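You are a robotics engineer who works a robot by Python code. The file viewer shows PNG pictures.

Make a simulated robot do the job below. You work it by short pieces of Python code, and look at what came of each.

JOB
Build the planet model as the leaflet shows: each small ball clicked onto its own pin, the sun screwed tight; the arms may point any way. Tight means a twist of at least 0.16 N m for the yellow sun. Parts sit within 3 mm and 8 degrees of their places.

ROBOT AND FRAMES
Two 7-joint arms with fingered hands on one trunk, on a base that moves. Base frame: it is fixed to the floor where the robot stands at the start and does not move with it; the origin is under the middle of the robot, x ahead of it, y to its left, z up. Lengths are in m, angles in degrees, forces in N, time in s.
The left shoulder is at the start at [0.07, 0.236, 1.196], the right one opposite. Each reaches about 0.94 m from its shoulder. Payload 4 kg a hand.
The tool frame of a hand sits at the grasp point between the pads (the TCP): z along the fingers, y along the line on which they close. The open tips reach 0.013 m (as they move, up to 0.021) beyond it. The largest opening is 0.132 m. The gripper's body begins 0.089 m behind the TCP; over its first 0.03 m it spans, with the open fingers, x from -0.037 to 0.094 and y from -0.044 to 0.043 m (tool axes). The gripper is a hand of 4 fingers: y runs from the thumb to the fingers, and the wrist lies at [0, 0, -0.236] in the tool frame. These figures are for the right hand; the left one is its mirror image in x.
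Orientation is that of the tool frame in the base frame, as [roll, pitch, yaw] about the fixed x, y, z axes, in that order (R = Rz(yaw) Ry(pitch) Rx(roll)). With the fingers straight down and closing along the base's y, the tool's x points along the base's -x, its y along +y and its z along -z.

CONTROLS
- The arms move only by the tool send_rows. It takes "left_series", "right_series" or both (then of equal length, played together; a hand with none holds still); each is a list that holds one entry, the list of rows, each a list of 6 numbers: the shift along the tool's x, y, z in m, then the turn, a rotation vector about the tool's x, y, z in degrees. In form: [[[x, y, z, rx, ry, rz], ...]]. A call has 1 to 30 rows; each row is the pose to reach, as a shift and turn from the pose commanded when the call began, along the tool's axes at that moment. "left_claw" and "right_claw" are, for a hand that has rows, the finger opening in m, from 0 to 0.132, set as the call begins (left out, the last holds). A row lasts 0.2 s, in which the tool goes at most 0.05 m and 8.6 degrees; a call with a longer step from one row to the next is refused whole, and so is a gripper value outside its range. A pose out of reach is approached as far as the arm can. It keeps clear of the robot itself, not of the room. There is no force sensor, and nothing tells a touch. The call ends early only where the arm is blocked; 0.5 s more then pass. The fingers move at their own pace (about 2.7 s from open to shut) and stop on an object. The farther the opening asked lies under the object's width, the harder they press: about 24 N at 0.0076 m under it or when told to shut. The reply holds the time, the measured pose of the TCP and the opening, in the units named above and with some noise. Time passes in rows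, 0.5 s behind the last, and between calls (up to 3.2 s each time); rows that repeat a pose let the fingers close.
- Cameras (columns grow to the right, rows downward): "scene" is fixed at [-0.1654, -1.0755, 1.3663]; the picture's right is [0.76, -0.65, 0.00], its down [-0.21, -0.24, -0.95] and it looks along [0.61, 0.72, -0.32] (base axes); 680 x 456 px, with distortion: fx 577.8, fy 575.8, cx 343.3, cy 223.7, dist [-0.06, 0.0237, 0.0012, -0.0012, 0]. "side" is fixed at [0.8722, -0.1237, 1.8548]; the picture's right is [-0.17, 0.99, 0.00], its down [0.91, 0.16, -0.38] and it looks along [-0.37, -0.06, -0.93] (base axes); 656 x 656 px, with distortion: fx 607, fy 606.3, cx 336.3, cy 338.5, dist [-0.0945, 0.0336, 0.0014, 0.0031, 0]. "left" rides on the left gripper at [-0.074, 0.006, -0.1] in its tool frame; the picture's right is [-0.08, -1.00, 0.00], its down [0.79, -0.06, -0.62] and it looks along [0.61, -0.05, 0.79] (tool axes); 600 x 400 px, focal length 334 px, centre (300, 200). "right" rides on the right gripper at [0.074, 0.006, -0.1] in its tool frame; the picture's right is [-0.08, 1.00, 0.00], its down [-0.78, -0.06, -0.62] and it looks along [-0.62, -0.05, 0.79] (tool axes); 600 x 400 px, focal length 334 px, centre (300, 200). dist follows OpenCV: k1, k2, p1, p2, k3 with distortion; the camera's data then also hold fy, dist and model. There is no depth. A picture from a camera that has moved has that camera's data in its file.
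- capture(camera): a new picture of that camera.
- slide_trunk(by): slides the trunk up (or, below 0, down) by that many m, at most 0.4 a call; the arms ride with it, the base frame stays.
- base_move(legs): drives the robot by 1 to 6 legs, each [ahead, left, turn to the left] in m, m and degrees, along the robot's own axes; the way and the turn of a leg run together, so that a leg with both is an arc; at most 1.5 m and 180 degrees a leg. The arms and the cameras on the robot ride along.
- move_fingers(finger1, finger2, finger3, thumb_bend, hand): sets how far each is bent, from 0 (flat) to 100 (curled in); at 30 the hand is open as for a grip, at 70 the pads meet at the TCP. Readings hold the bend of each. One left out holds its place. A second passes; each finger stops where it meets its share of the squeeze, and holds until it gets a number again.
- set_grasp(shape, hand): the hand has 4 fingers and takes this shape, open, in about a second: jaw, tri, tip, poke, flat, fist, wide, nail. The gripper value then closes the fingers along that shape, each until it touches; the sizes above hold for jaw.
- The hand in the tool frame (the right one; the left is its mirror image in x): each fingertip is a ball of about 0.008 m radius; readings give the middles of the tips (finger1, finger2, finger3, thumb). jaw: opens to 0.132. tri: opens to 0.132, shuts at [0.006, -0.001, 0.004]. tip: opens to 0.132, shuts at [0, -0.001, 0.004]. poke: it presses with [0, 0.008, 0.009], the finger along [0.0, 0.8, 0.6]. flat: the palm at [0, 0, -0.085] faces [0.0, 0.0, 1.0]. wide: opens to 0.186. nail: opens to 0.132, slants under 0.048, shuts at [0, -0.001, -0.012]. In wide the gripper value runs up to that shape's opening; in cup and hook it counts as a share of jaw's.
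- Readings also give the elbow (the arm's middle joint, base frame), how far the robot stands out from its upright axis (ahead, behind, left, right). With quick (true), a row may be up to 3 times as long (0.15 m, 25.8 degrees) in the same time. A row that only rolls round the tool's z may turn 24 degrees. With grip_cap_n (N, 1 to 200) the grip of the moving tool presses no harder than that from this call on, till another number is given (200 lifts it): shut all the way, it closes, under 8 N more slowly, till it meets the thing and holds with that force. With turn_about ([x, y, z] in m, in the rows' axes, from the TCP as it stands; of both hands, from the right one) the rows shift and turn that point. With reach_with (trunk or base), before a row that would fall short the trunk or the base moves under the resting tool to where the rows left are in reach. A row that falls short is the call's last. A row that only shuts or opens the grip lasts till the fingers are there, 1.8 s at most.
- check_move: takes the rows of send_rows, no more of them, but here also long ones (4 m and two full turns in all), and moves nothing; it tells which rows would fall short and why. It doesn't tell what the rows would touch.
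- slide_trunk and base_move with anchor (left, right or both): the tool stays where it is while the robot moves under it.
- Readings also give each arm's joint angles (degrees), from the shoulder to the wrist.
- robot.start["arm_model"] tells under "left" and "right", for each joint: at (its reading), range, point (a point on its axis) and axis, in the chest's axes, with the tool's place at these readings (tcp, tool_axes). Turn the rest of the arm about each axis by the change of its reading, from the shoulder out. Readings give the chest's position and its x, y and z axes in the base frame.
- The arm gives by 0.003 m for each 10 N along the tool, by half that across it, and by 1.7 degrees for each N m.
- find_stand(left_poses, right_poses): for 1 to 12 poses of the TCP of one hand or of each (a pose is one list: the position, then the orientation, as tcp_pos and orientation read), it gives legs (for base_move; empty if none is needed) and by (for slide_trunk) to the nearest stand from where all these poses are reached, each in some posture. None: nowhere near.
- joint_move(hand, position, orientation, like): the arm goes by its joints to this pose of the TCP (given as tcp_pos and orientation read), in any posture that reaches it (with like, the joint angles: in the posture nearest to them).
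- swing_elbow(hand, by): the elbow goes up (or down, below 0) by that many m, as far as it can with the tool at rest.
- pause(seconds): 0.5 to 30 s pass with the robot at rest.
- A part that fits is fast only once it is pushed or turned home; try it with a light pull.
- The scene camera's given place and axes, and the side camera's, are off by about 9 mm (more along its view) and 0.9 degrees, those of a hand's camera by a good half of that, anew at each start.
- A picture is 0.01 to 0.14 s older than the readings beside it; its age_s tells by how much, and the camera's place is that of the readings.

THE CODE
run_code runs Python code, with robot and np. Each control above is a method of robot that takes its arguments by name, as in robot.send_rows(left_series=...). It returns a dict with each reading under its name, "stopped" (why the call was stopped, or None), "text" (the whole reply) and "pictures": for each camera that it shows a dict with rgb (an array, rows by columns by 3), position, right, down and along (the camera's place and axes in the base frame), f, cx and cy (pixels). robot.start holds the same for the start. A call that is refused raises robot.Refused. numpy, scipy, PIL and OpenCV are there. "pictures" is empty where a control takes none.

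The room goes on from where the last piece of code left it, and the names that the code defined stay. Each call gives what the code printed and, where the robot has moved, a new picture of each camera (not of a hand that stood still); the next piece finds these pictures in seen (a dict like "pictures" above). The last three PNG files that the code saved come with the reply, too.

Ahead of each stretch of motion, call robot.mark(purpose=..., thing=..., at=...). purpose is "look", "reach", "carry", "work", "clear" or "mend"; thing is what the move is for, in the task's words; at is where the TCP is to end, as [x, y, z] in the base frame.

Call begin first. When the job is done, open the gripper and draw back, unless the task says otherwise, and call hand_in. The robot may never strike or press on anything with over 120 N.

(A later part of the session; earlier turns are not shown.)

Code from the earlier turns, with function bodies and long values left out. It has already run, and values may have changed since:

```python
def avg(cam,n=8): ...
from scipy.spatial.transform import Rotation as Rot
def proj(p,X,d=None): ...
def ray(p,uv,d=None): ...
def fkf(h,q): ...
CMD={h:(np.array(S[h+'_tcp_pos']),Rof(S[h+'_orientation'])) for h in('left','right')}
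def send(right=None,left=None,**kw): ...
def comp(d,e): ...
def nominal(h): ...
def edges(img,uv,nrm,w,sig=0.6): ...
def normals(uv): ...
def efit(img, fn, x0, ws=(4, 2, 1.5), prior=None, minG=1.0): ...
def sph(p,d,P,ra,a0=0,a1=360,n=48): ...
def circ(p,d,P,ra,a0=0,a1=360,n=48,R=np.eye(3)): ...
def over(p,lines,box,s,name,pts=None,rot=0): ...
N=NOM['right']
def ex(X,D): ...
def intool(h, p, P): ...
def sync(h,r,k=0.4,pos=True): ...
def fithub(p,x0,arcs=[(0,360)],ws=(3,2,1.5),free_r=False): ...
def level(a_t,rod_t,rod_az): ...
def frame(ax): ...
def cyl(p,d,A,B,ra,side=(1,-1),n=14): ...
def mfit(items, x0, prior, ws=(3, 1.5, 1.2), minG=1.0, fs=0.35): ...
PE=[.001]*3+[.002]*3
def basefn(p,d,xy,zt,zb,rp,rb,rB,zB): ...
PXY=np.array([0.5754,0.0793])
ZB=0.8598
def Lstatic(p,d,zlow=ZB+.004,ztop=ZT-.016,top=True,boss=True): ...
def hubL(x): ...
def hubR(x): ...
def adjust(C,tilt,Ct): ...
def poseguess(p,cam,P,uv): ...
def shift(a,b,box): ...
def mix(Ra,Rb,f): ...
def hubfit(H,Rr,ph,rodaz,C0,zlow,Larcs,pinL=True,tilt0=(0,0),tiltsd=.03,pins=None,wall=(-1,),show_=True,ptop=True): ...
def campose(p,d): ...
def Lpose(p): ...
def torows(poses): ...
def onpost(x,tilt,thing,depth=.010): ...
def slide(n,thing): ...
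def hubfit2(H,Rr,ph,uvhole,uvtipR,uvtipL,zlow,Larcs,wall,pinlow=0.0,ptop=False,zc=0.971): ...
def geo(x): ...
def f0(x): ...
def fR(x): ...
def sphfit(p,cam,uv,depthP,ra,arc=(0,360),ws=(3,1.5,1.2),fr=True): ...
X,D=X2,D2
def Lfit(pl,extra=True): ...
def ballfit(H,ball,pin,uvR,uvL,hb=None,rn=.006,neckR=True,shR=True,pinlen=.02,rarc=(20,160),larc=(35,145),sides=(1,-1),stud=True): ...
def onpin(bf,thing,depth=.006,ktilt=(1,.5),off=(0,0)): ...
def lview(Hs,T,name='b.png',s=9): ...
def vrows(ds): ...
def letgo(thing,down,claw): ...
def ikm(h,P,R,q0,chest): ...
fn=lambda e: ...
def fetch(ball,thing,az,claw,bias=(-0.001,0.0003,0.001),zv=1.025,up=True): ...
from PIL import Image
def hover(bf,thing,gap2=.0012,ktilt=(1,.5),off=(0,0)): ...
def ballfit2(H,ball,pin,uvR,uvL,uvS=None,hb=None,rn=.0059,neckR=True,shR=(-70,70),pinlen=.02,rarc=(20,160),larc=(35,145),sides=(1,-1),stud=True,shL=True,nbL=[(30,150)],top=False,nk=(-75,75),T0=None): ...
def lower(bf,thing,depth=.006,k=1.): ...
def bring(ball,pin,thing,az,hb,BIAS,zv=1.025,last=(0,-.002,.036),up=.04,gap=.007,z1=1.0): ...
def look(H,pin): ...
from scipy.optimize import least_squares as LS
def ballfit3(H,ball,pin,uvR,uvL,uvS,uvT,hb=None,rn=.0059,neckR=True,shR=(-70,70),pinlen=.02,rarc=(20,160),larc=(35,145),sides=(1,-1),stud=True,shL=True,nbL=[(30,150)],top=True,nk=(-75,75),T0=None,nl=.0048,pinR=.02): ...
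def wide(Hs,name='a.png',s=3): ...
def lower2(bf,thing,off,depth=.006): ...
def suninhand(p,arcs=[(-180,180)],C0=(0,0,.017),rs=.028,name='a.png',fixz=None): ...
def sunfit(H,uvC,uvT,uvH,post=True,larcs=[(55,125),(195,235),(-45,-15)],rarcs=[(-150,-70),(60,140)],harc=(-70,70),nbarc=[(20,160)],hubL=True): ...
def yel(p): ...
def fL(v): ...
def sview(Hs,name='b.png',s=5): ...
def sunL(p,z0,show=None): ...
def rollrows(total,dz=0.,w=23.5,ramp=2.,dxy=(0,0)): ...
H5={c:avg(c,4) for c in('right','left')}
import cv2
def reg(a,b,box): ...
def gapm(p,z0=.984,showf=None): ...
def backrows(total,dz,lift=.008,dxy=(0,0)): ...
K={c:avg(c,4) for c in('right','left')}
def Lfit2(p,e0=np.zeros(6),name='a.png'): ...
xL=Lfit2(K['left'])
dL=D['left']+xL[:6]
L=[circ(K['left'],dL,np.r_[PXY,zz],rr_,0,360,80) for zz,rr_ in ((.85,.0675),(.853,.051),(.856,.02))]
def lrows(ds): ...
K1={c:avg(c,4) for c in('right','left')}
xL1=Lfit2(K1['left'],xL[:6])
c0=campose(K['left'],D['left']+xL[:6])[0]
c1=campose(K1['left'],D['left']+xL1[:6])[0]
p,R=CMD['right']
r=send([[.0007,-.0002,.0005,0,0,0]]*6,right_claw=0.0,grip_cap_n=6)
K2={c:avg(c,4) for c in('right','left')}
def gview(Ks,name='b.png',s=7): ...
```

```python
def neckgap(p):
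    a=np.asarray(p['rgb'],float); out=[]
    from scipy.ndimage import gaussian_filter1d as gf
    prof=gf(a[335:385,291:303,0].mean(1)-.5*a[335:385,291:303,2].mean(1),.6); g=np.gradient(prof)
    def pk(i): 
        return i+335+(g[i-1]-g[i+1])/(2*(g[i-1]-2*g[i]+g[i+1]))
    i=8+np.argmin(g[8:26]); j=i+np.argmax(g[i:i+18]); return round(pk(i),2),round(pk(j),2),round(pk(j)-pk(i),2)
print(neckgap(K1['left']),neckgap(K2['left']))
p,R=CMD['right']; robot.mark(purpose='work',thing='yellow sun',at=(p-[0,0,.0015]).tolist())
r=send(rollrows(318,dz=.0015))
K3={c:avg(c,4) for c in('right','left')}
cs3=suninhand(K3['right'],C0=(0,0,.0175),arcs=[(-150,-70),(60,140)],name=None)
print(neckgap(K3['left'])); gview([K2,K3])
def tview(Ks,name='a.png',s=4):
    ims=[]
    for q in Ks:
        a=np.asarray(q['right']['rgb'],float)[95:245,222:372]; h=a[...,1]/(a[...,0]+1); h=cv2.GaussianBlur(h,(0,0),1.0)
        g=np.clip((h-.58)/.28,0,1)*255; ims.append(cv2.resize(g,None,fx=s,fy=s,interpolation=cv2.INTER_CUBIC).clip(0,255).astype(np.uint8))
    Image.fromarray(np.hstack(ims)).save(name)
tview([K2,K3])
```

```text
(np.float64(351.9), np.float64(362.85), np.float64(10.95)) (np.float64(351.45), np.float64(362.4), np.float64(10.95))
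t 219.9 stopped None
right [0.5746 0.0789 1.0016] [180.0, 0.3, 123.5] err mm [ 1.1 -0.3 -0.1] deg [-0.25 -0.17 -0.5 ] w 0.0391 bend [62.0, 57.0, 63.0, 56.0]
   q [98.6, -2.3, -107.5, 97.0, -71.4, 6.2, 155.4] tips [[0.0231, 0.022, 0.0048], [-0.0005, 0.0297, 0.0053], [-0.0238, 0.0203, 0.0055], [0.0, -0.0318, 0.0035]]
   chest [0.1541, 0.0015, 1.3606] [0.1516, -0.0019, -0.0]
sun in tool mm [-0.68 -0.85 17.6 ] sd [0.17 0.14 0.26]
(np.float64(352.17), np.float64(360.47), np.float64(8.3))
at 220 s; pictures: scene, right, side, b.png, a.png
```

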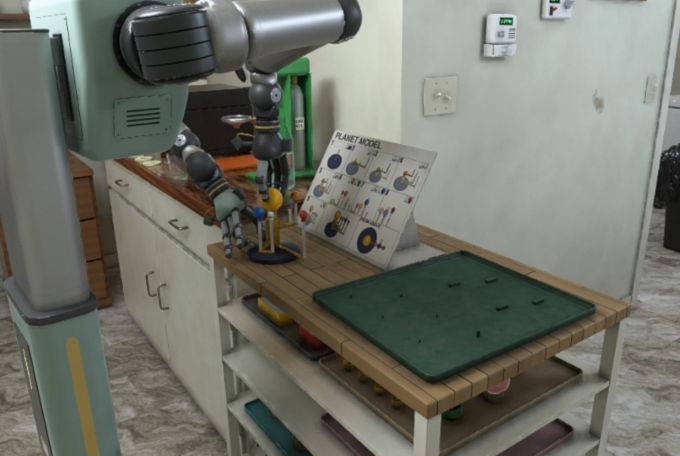

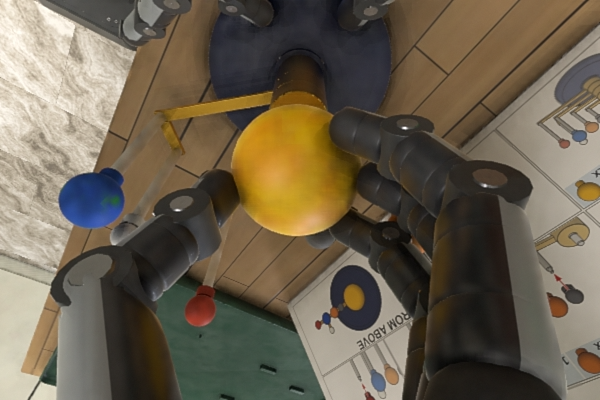

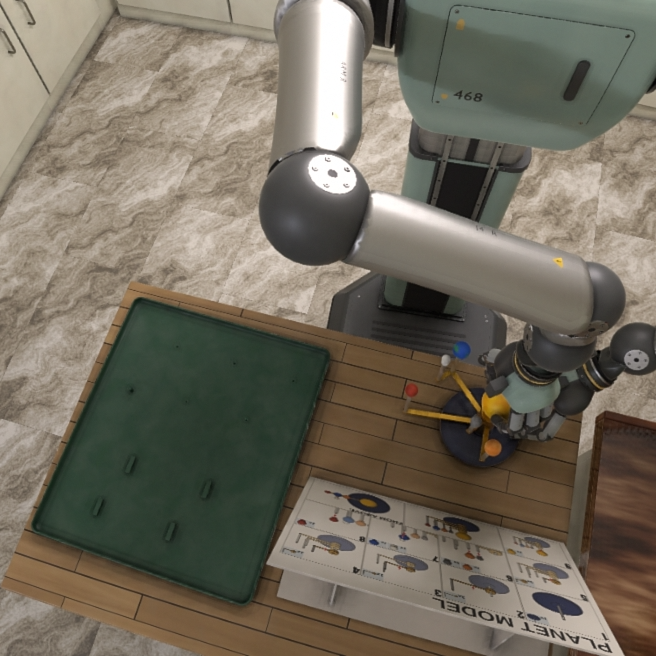

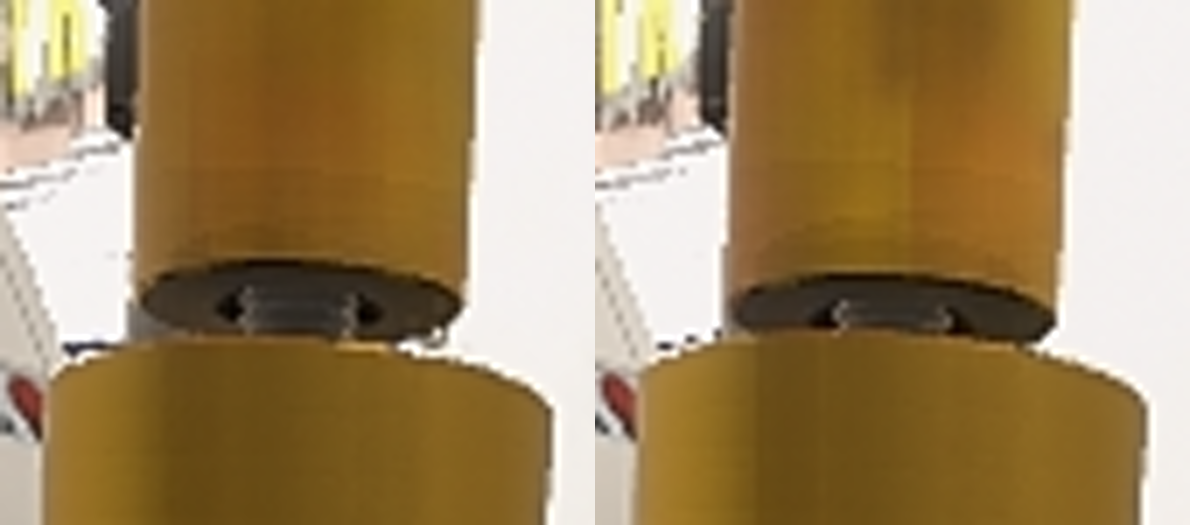

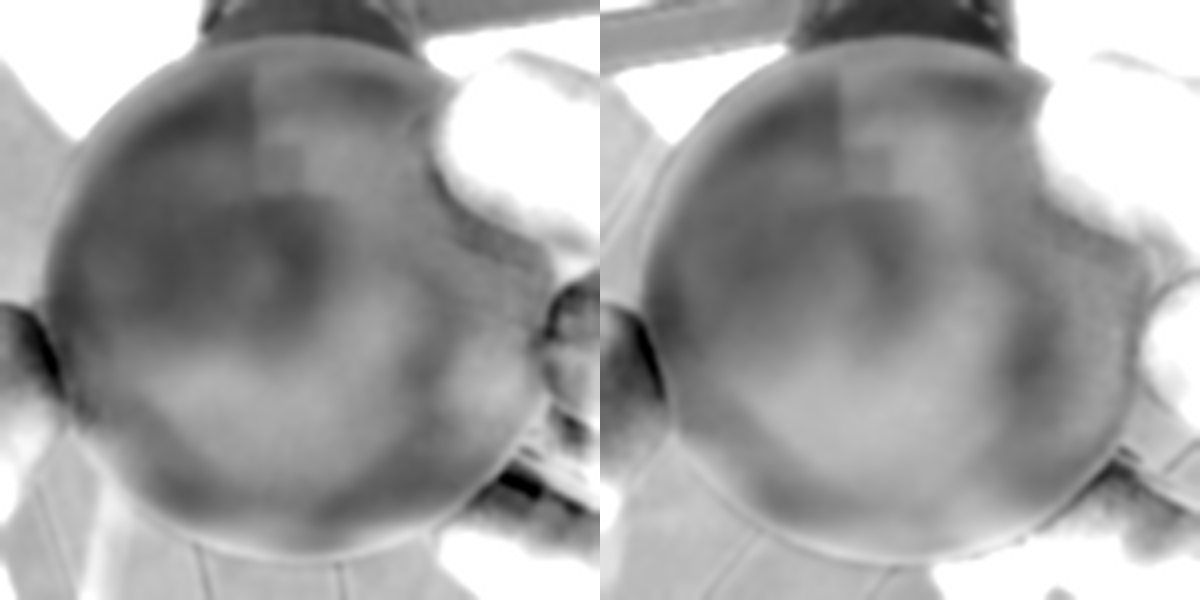

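```python
AZ=[-236.]
def cycle(dzback=.0006,stroke=317,cap=6,dz=.0012,az0=72):
    p,R=CMD['right']; robot.mark(purpose='reach',thing='yellow sun',at=(p+[0,0,dzback]).tolist())
    r=send(backrows(az0-AZ[0],dzback,lift=.005),right_claw=.058); AZ[0]=az0
    A={c:avg(c,3) for c in('right','left')}
    c=suninhand(A['right'],C0=(0,0,.018),arcs=[(-170,-60),(50,150)],name=None); print('gap open',neckgap(A['left']))
    assert np.linalg.norm(c[:2])<.0025 and .016<c[2]<.022
    p,R=CMD['right']; robot.mark(purpose='work',thing='yellow sun',at=(p-[0,0,dz]).tolist())
    r=send([[0.]*6]*2+rollrows(stroke,dz=dz),right_claw=0.0,grip_cap_n=cap); AZ[0]-=stroke
    B={c:avg(c,4) for c in('right','left')}
    suninhand(B['right'],C0=(0,0,.018),arcs=[(-150,-70),(60,140)],name=None); print('gap',neckgap(B['left']))
    gview([A,B]); tview([A,B]); return A,B
A1,B1=cycle()
```

```text
t 224.5 stopped None
right [0.5757 0.0785 1.0015] [-179.9, 0.2, 71.8] err mm [ 2.2 -0.7 -0.8] deg [-0.16  0.16 -0.2 ] w 0.0583 bend [53.0, 52.0, 53.0, 52.0]
   q [115.2, -9.7, -125.5, 100.7, -47.0, 17.6, -142.6] tips [[0.0233, 0.037, 0.0048], [-0.0005, 0.0377, 0.0048], [-0.0231, 0.0376, 0.0053], [-0.0002, -0.038, 0.0035]]
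   chest [0.1539, 0.0023, 1.359] [0.1516, -0.0019, -0.0]
sun in tool mm [-0.38 -1.05 17.14] sd [0.15 0.11 0.24]
gap open (np.float64(351.31), np.float64(359.44), np.float64(8.13))
t 229.1 stopped None
right [0.5761 0.0786 0.9997] [-179.9, 0.2, 114.7] err mm [ 2.6 -0.6 -1.4] deg [-0.22  0.01 -0.3 ] w 0.0389 bend [63.0, 56.0, 63.0, 56.0]
   q [97.0, -2.1, -106.6, 96.2, -72.6, 5.2, 163.2] tips [[0.023, 0.0199, 0.0048], [-0.0005, 0.0309, 0.0047], [-0.0233, 0.02, 0.0046], [-0.0006, -0.0331, 0.0043]]
   chest [0.1529, 0.0028, 1.3637] [0.1516, -0.0019, -0.0]
sun in tool mm [-0.45 -0.77 17.36] sd [0.18 0.15 0.27]
gap (np.float64(351.67), np.float64(356.78), np.float64(5.11))
at 229 s; pictures: scene, right, side, b.png, a.png
```

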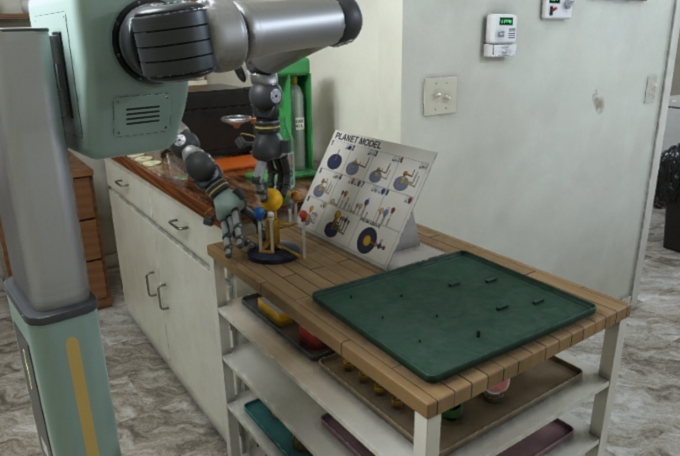

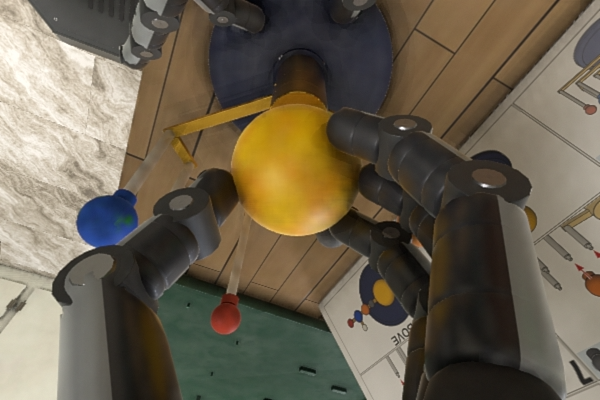

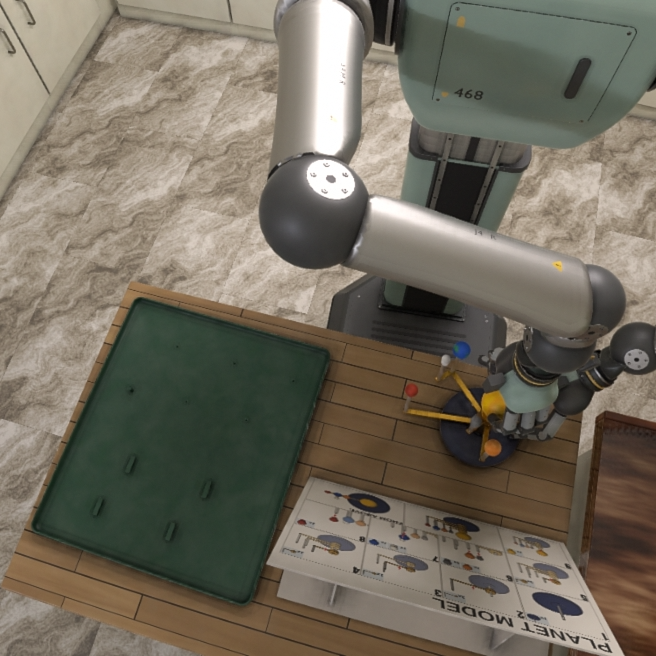

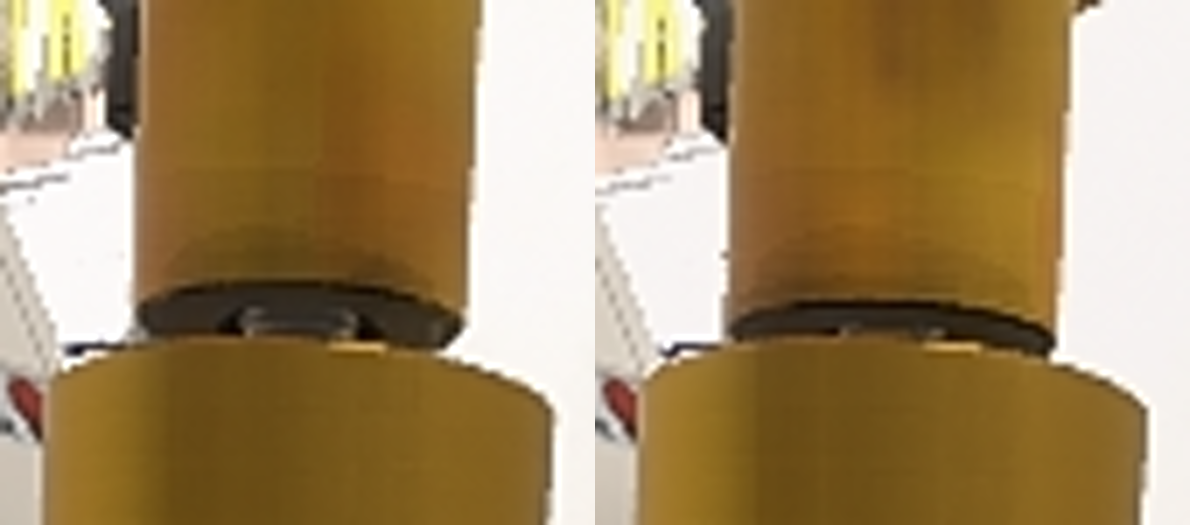

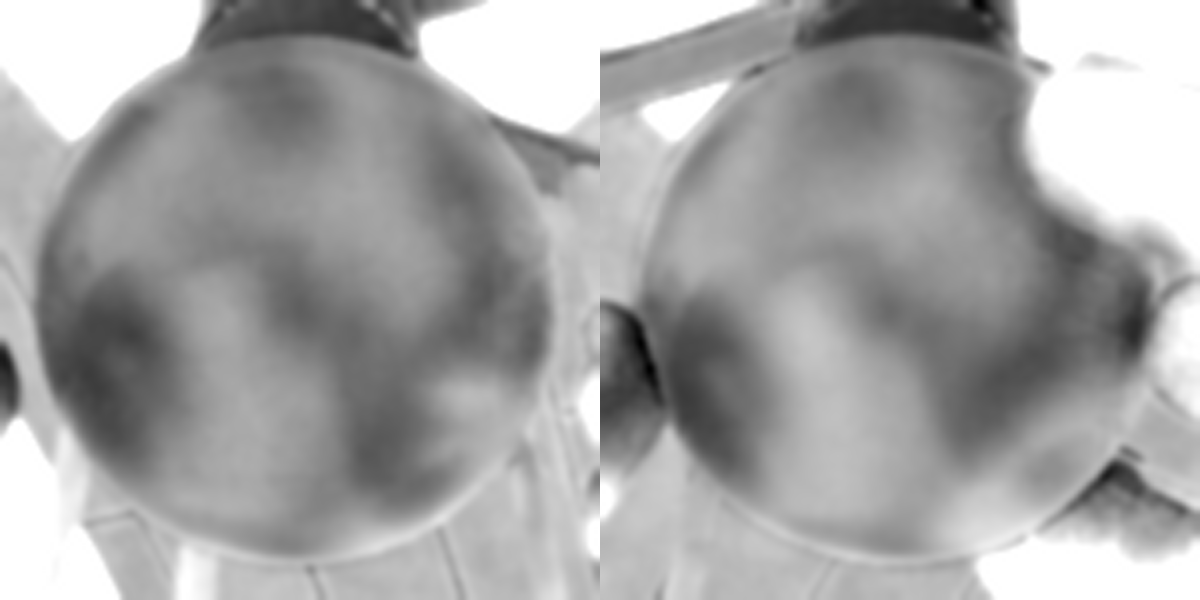

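```python
A2,B2=cycle(dzback=.0015)
```

```text
t 232.9 stopped None
right [0.5748 0.077  1.0009] [179.7, 0.3, 71.9] err mm [ 1.3 -2.2 -1.7] deg [-0.38 -0.19 -0.1 ] w 0.0584 bend [52.0, 52.0, 52.0, 53.0]
   q [115.6, -10.6, -126.7, 100.7, -45.5, 17.6, -142.1] tips [[0.0226, 0.0365, 0.0054], [-0.0006, 0.0372, 0.005], [-0.0232, 0.0368, 0.0056], [-0.0005, -0.0389, 0.0039]]
   chest [0.1534, 0.0029, 1.3637] [0.1516, -0.0019, -0.0]
sun in tool mm [-1.35 -1.   18.47] sd [0.15 0.11 0.23]
gap open (np.float64(351.57), np.float64(356.91), np.float64(5.34))
t 237.6 stopped None
right [0.5743 0.0804 1.0002] [179.9, -0.3, 114.7] err mm [ 0.8  1.2 -1.2] deg [ 0.31  0.04 -0.3 ] w 0.0372 bend [65.0, 57.0, 62.0, 56.0]
   q [97.8, -2.2, -107.6, 96.9, -70.9, 5.4, 164.0] tips [[0.0231, 0.0163, 0.0057], [-0.0003, 0.0296, 0.0046], [-0.0225, 0.0218, 0.0049], [0.0, -0.0326, 0.0029]]
   chest [0.1536, 0.0018, 1.3653] [0.1517, -0.0019, -0.0]
sun in tool mm [ 1.01 -0.48 14.08] sd [0.2  0.18 0.27]
gap (np.float64(351.77), np.float64(354.8), np.float64(3.03))
at 238 s; pictures: scene, side, b.png, a.png
```

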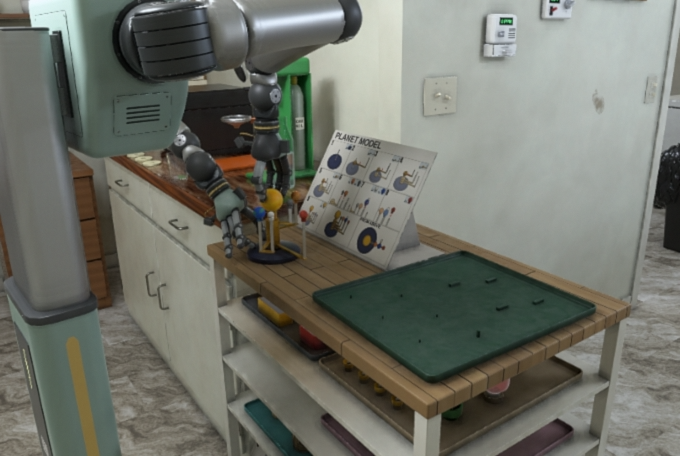

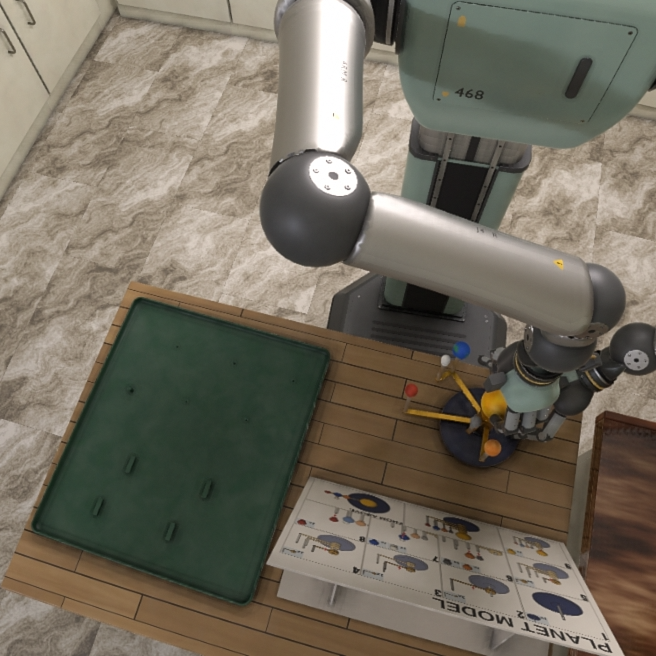

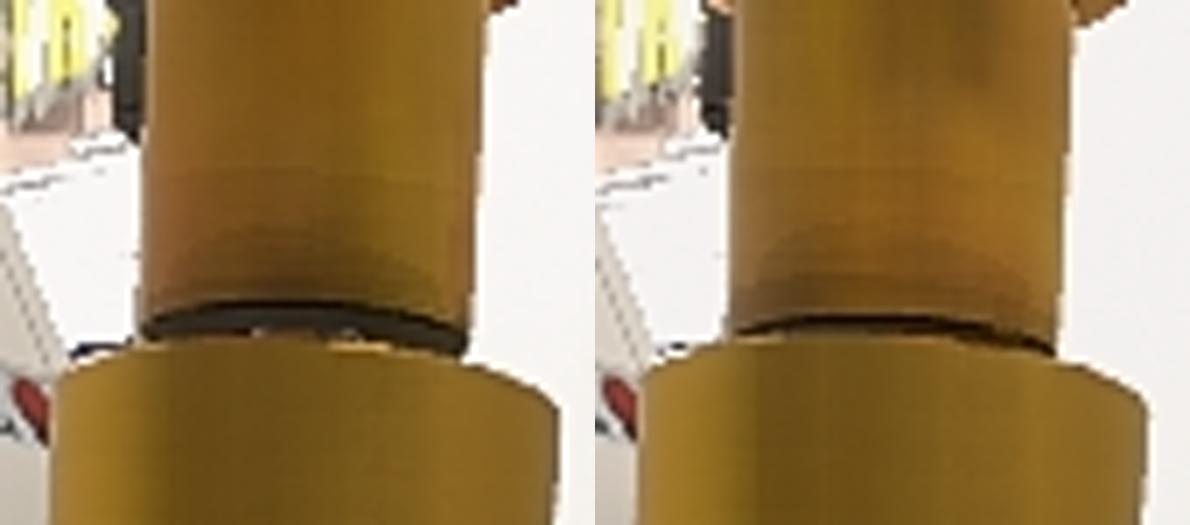

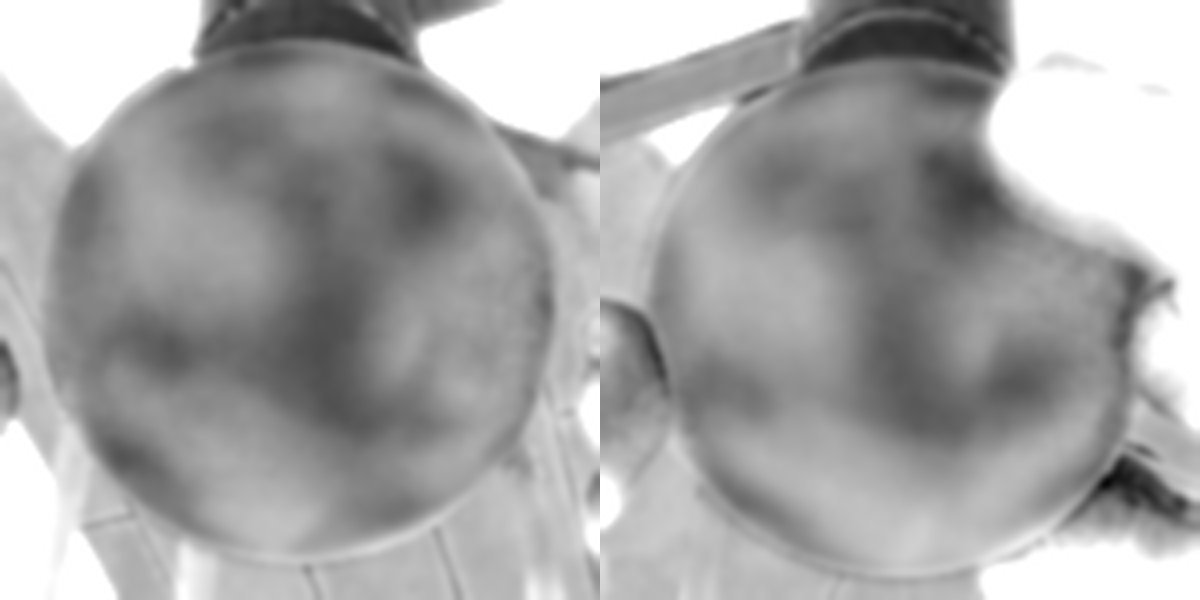

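```python
def cycle(dzback=.0006,stroke=317,cap=6,dz=.0012,az0=72,dxy=(0,0),hold=3):
    p,R=CMD['right']; robot.mark(purpose='reach',thing='yellow sun',at=(p+[0,0,dzback]).tolist())
    r=send(backrows(az0-AZ[0],dzback,lift=.005,dxy=dxy),right_claw=.056); AZ[0]=az0
    print('left',r['left_tcp_pos'],CMD['left'][0])
    A={c:avg(c,3) for c in('right','left')}
    c=suninhand(A['right'],C0=(0,0,.018),arcs=[(-170,-60),(50,150)],name=None); print('gap open',neckgap(A['left']))
    assert np.linalg.norm(c[:2])<.0025 and .016<c[2]<.022
    p,R=CMD['right']; robot.mark(purpose='work',thing='yellow sun',at=(p-[0,0,dz]).tolist())
    r=send([[0.]*6]*hold+rollrows(stroke,dz=dz),right_claw=0.0,grip_cap_n=cap); AZ[0]-=stroke
    B={c:avg(c,4) for c in('right','left')}
    suninhand(B['right'],C0=(0,0,.018),arcs=[(-160,-90),(60,140)],name=None); print('gap',neckgap(B['left']))
    gview([A,B]); tview([A,B]); return A,B
A3,B3=cycle(dzback=.0006,dxy=(.0003,-.001))
```

```text
t 241.5 stopped None
right [0.5774 0.0768 1.    ] [179.7, 0.3, 71.7] err mm [ 3.6 -1.4 -2. ] deg [-0.38 -0.19 -0.3 ] w 0.0565 bend [53.0, 53.0, 53.0, 53.0]
   q [115.5, -10.3, -126.6, 100.8, -45.8, 17.4, -142.2] tips [[0.0228, 0.0357, 0.0048], [0.0006, 0.0359, 0.0052], [-0.0228, 0.0351, 0.006], [-0.0004, -0.0382, 0.0042]]
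   chest [0.1544, 0.0016, 1.3625] [0.1516, -0.0019, -0.0]
left [0.556, 0.1201, 0.8725] [0.5537 0.1201 0.8668]
sun in tool mm [-0.9  -1.89 18.57] sd [0.15 0.11 0.23]
gap open (np.float64(352.37), np.float64(355.21), np.float64(2.84))
t 246.4 stopped None
right [0.5759 0.0795 1.0008] [179.6, -0.1, 115.1] err mm [2.1 1.3 0. ] deg [ 0.26 -0.32  0.1 ] w 0.0371 bend [65.0, 57.0, 63.0, 56.0]
   q [98.3, -1.8, -107.1, 97.3, -71.5, 5.6, 163.7] tips [[0.0224, 0.017, 0.0051], [0.0009, 0.03, 0.0046], [-0.0227, 0.0193, 0.0061], [-0.0004, -0.0332, 0.0045]]
   chest [0.154, 0.0029, 1.3595] [0.1517, -0.0019, -0.0]
sun in tool mm [-1.51 -1.42 20.03] sd [0.25 0.18 0.35]
gap (np.float64(350.83), np.float64(353.12), np.float64(2.29))
at 246 s; pictures: scene, side, b.png, a.png
```

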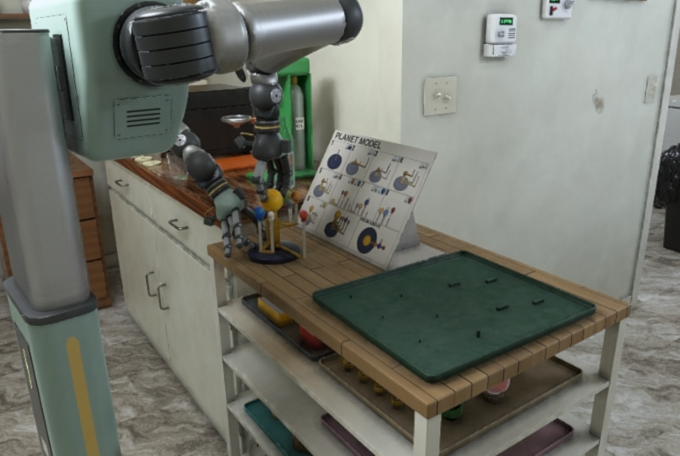

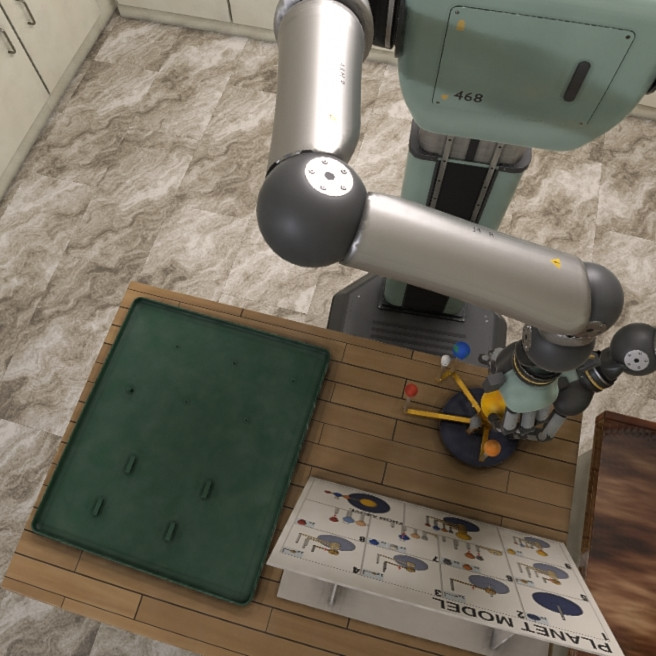

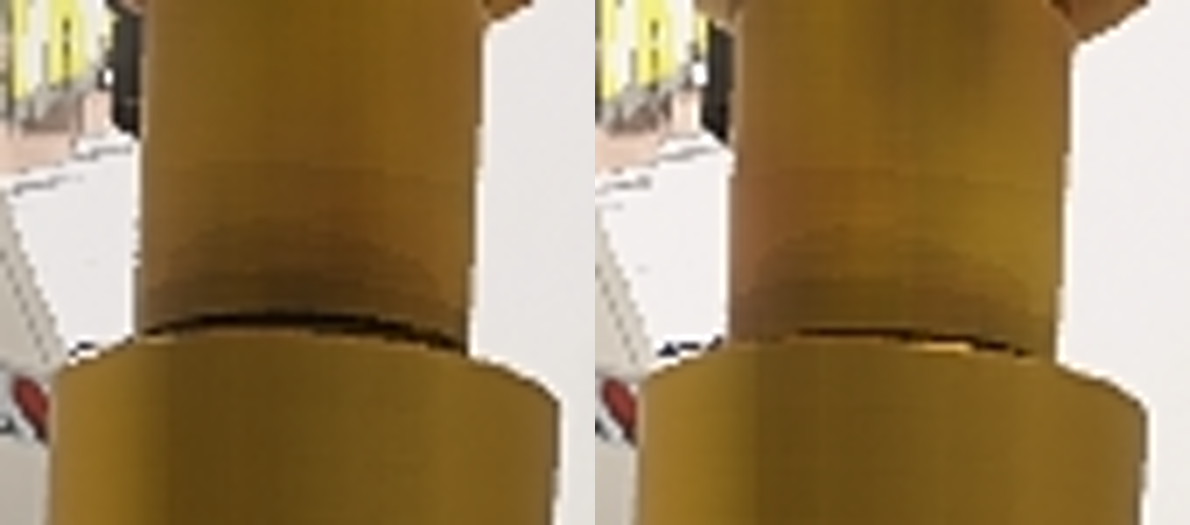

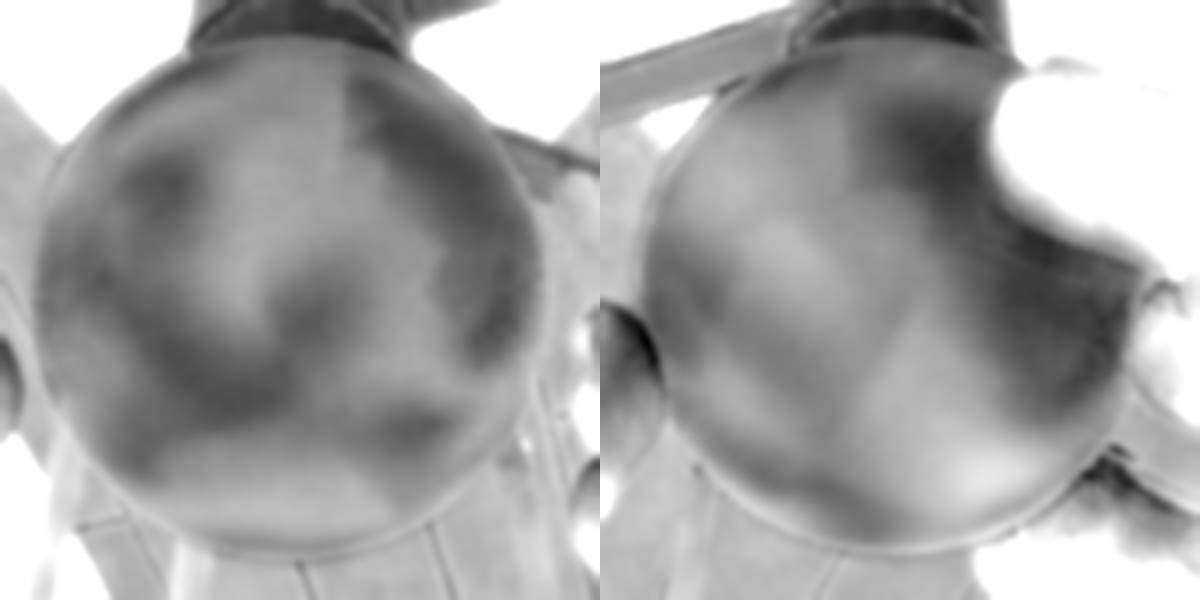

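```python
from scipy.ndimage import map_coordinates as mc
def lonlat(p,c):
    lon=np.radians(np.arange(-180,180,1.)); lat=np.radians(np.arange(10,75,1.)); LO,LA=np.meshgrid(lon,lat)
    n=np.stack([np.cos(LA)*np.cos(LO),np.cos(LA)*np.sin(LO),-np.sin(LA)],-1); P=c+.028*n
    uv=proj(N,P.reshape(-1,3),D['right']).reshape(P.shape[0],P.shape[1],2)
    v=N['position']-P; v/=np.linalg.norm(v,axis=-1,keepdims=True); vis=(v*n).sum(-1)>.35
    a=np.asarray(p['rgb'],float); h=cv2.GaussianBlur(a[...,1]/(a[...,0]+1),(0,0),.8); b=cv2.GaussianBlur(a[...,2]/(a[...,0]+1),(0,0),1.5)
    Hh=mc(h,[uv[...,1],uv[...,0]],order=1); Bb=mc(b,[uv[...,1],uv[...,0]],order=1)
    return Hh,vis&(Bb<.35)
def slip(A,B,show=None):
    ca=suninhand(A['right'],C0=(0,0,.018),arcs=[(-160,-90),(60,140)],name=None); cb=suninhand(B['right'],C0=(0,0,.018),arcs=[(-160,-90),(60,140)],name=None)
    a,ma=lonlat(A['right'],ca); b,mb=lonlat(B['right'],cb); sc=[]
    def hp(x,m):
        w=m.astype(float); lo=cv2.GaussianBlur(x*w,(0,0),12)/(cv2.GaussianBlur(w,(0,0),12)+1e-6); return x-lo
    a2,b2=hp(a,ma),hp(b,mb)
    for s in range(-180,180):
        m=ma&np.roll(mb,s,1); x=a2[m]; y=np.roll(b2,s,1)[m]; sc.append(np.corrcoef(x,y)[0,1] if m.sum()>3000 else -1)
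    s=int(np.argmax(sc))-180; print('sun lagged the hand by',s,'deg, corr',round(max(sc),2))
    if show: Image.fromarray(cv2.resize(np.vstack([np.clip((q-.58)/.28,0,1)*255*m for q,m in((a,ma),(b,mb))]).astype(np.uint8),None,fx=4,fy=4,interpolation=cv2.INTER_LINEAR)).save(show)
    return s
for a_,b_ in ((K2,K3),(A1,B1),(A2,B2)): slip(a_,b_)
slip(A3,B3,'a.png')
def camdiff(A,B,name=None):
    a,b=A['right'],B['right']; ga=np.asarray(a['rgb'],float).mean(2).astype(np.uint8); gb=np.asarray(b['rgb'],float).mean(2).astype(np.uint8)
    pts=cv2.goodFeaturesToTrack(ga,400,.01,6).reshape(-1,2); X3=[];U=[]
    q,st,_=cv2.calcOpticalFlowPyrLK(ga,gb,pts.astype(np.float32),None,winSize=(15,15),maxLevel=2)
    for u,w,s in zip(pts,q,st.ravel()):
        c,v=ray(a,u,D['right']); P=c+v*(.8372-c[2])/v[2] if v[2]<0 else None
        if P is None or not s: continue
        # leaflet plane
        nn=np.array([.26,0,-.15]); t=(np.array([.705,0,.84])-c)@nn/(v@nn); Q=c+v*t
        if t>0 and Q[2]>.85 and -.2<Q[1]<.22: P=Q
        elif not(.47<P[0]<.72 and -.6<P[1]<.22) or np.linalg.norm(P[:2]-PXY)<.075: continue
        if (u[1]>160 and 50<u[0]<245 and u[1]>160+(215-u[0])*.6 and u[0]<240-(u[1]-200)*.45*(u[1]<300)-55*(u[1]>=300)) or (u[1]>100 and 320<u[0]<575 and u[0]<460+(u[1]-100)*1.0 and (u[0]>400 or u[1]<300)) or (u[1]<70 and 100<u[0]<420): continue
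        X3.append(P);U.append((u,w))
    X3=np.array(X3); U=np.array(U)
    f=lambda e:np.r_[(proj(a,X3,D['right']+e)-U[:,1]).ravel(),e[:3]*100]
    s=LS(f,np.zeros(6),loss='cauchy',f_scale=.3); R0=campose(a,D['right'])[1]; c1,R1=campose(a,D['right']+s.x)
    res=np.linalg.norm(f(s.x)[:-3].reshape(-1,2),axis=1)
    w=Rot.from_matrix(R1@R0.T).as_rotvec(degrees=True); print('n',len(X3),'inl',(res<.5).sum(),'turn deg',np.round(w,3),'shift mm',np.round((c1-campose(a,D['right'])[0])*1000,2))
    if name: over(a,[],(0,0,600,400),2,name,U[res<.5,0])
    return w
camdiff(B1,B2); camdiff(B1,B3); camdiff(B2,B3,'b.png'); camdiff(H5,B1); camdiff(A1,A2); camdiff(A2,A3)
```

```text
sun in tool mm [-0.47 -0.66 17.55] sd [0.25 0.18 0.33]
sun in tool mm [-0.64 -0.81 17.56] sd [0.23 0.17 0.32]
sun lagged the hand by 2 deg, corr 0.85
sun in tool mm [-0.42 -1.15 17.23] sd [0.24 0.17 0.33]
sun in tool mm [-0.44 -0.72 17.33] sd [0.23 0.17 0.33]
sun lagged the hand by 7 deg, corr 0.89
sun in tool mm [-1.37 -1.05 18.43] sd [0.24 0.18 0.33]
sun in tool mm [-3.46 -1.04 18.59] sd [0.24 0.17 0.33]
sun lagged the hand by 14 deg, corr 0.87
sun in tool mm [-0.8  -1.82 18.38] sd [0.25 0.18 0.34]
sun in tool mm [-1.51 -1.42 20.03] sd [0.25 0.18 0.35]
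sun lagged the hand by 118 deg, corr 0.63
n 75 inl 64 turn deg [ 0.446 -0.156 -0.997] shift mm [0.14 1.95 0.17]
n 75 inl 63 turn deg [ 0.492 -0.317 -0.655] shift mm [0.79 0.05 1.32]
n 77 inl 63 turn deg [ 0.047 -0.227  0.331] shift mm [ 0.48 -1.86  0.92]
n 82 inl 65 turn deg [-0.273  0.008 -0.273] shift mm [ 0.84  0.79 -1.36]
n 40 inl 20 turn deg [ 0.083  0.093 -0.174] shift mm [1.83 0.62 0.78]
n 41 inl 30 turn deg [ 0.009 -0.186  0.11 ] shift mm [-0.23 -0.59 -0.81]
at 246 s; pictures: a.png, b.png
```

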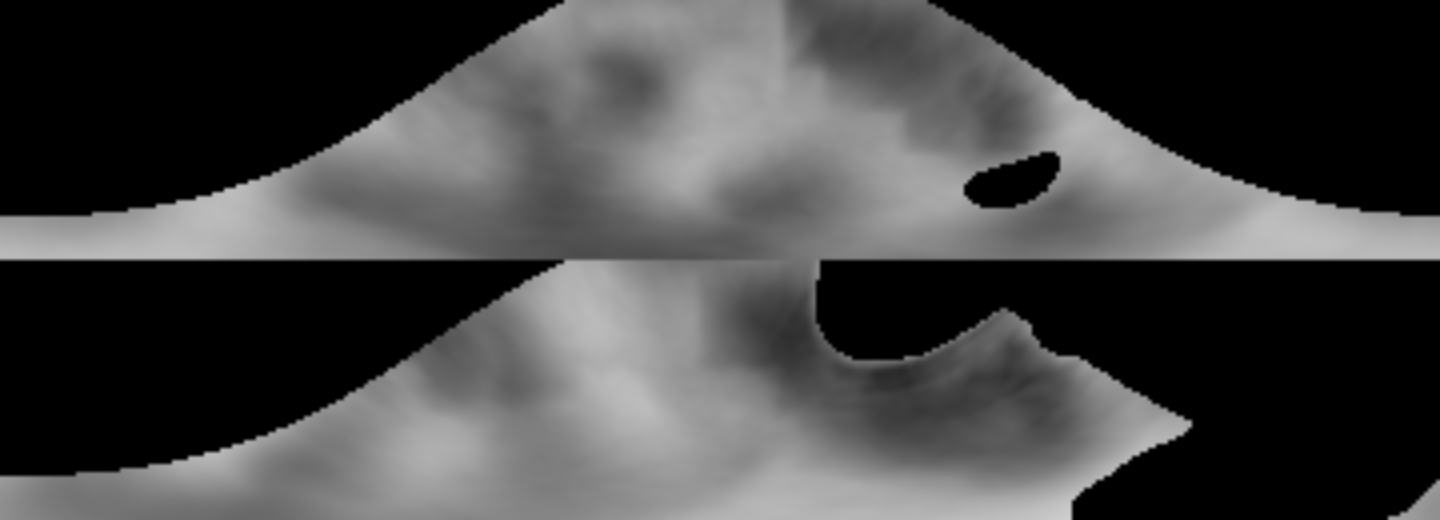

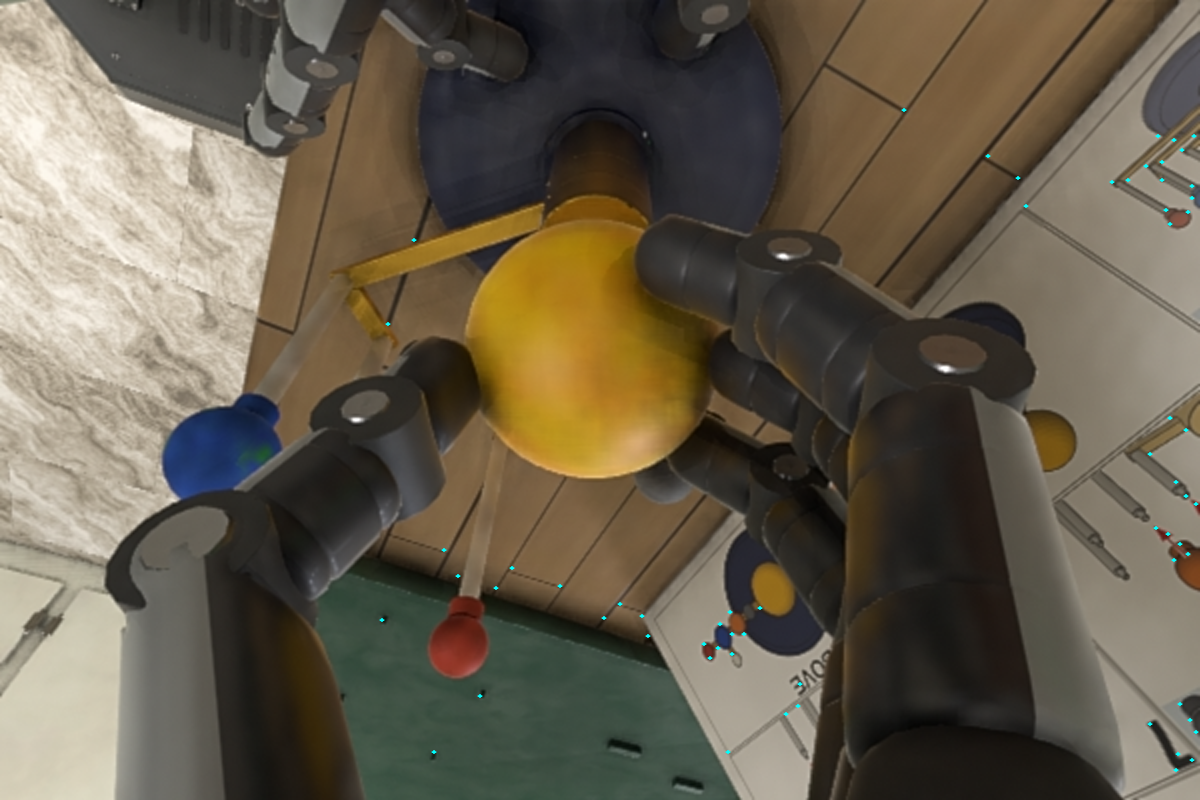

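```python
p,R=CMD['right']; robot.mark(purpose='work',thing='yellow sun',at=(p-[0,0,.002]).tolist())
rows=[[0,0,.001,0,0,0],[0,0,.002,0,0,0],[0,0,.002,0,0,0]]+[[0,0,.002,0,0,a] for a in (2.,4.5,7.,9.,9.)]
rows=[[float(a) for a in q] for q in rows]
t=robot.check_move(right_series=[rows])['text']; print(t.split('\n')[0]); assert t.startswith('every')
r=send(rows,right_claw=0.0,grip_cap_n=10); AZ[0]-=9
B4={c:avg(c,5) for c in('right','left')}
print(r['text'])
slip(B3,B4,'a.png'); gview([B3,B4])
print('left view shift hub',reg(B3['left'],B4['left'],(255,200,345,330)),'arms',reg(B3['left'],B4['left'],(345,275,410,300)))
```

```text
every row is in reach
t 248.4 stopped None
right [0.5756 0.0802 1.0006] [179.6, -0.4, 106.2] err mm [1.8 2.  1.8] deg [ 0.5  -0.27  0.2 ] w 0.0368 bend [67.0, 58.0, 63.0, 56.0]
   q [96.6, -1.7, -106.6, 96.6, -72.1, 4.2, 171.9] tips [[0.0231, 0.0142, 0.004], [-0.0005, 0.0297, 0.0053], [-0.0221, 0.0199, 0.0063], [0.0005, -0.0322, 0.003]]
   chest [0.154, 0.0034, 1.3664] [0.1516, -0.0019, -0.0]
t: 248.4
left_tcp_pos: [0.5555, 0.1203, 0.8727]
left_orientation: [-179.5, -40.7, -62.6]
left_gripper_width: 0.0396
left_shape: tip
left_bend: [2.0, 58.0, 2.0, 58.0]
left_fingertips: [[-0.0225, 0.1013, -0.0106], [0.0008, 0.0278, 0.0045], [0.0232, 0.1011, -0.0102], [0.0002, -0.0304, 0.0044]]
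left_joint angles: [64.7, 60.8, -117.2, 120.0, -7.5, -18.0, -31.9]
left_elbow: [0.3897, 0.5255, 1.2718]
right_tcp_pos: [0.5756, 0.0802, 1.0006]
right_orientation: [179.6, -0.4, 106.2]
right_gripper_width: 0.0368
right_shape: jaw
right_bend: [67.0, 58.0, 63.0, 56.0]
right_fingertips: [[0.0231, 0.0142, 0.004], [-0.0005, 0.0297, 0.0053], [-0.0221, 0.0199, 0.0063], [0.0005, -0.0322, 0.003]]
right_joint angles: [96.6, -1.7, -106.6, 96.6, -72.1, 4.2, 171.9]
right_elbow: [0.5658, -0.1961, 1.3971]
right joints allow a turn about the tool's z of: [0.0, -250.0]
trunk travel left (down, up): [-0.843, 0.097]
robot x, y, heading: [0.1516, -0.0019, -0.0]
stands out: [0.49, 0.288, 0.606, 0.294]
chest position: [0.154, 0.0034, 1.3664]
chest axes: [[1.0, -0.0015, -0.0018], [0.0015, 1.0, -0.0023], [0.0018, 0.0023, 1.0]]
sun in tool mm [-1.51 -1.42 20.03] sd [0.25 0.18 0.35]
sun in tool mm [ 2.65 -0.86 13.02] sd [0.27 0.22 0.37]
sun lagged the hand by 10 deg, corr 0.8
left view shift hub [0. 0.] arms [ 0.0545 -0.2019]
at 248 s; pictures: scene, right, side, a.png, b.png
```

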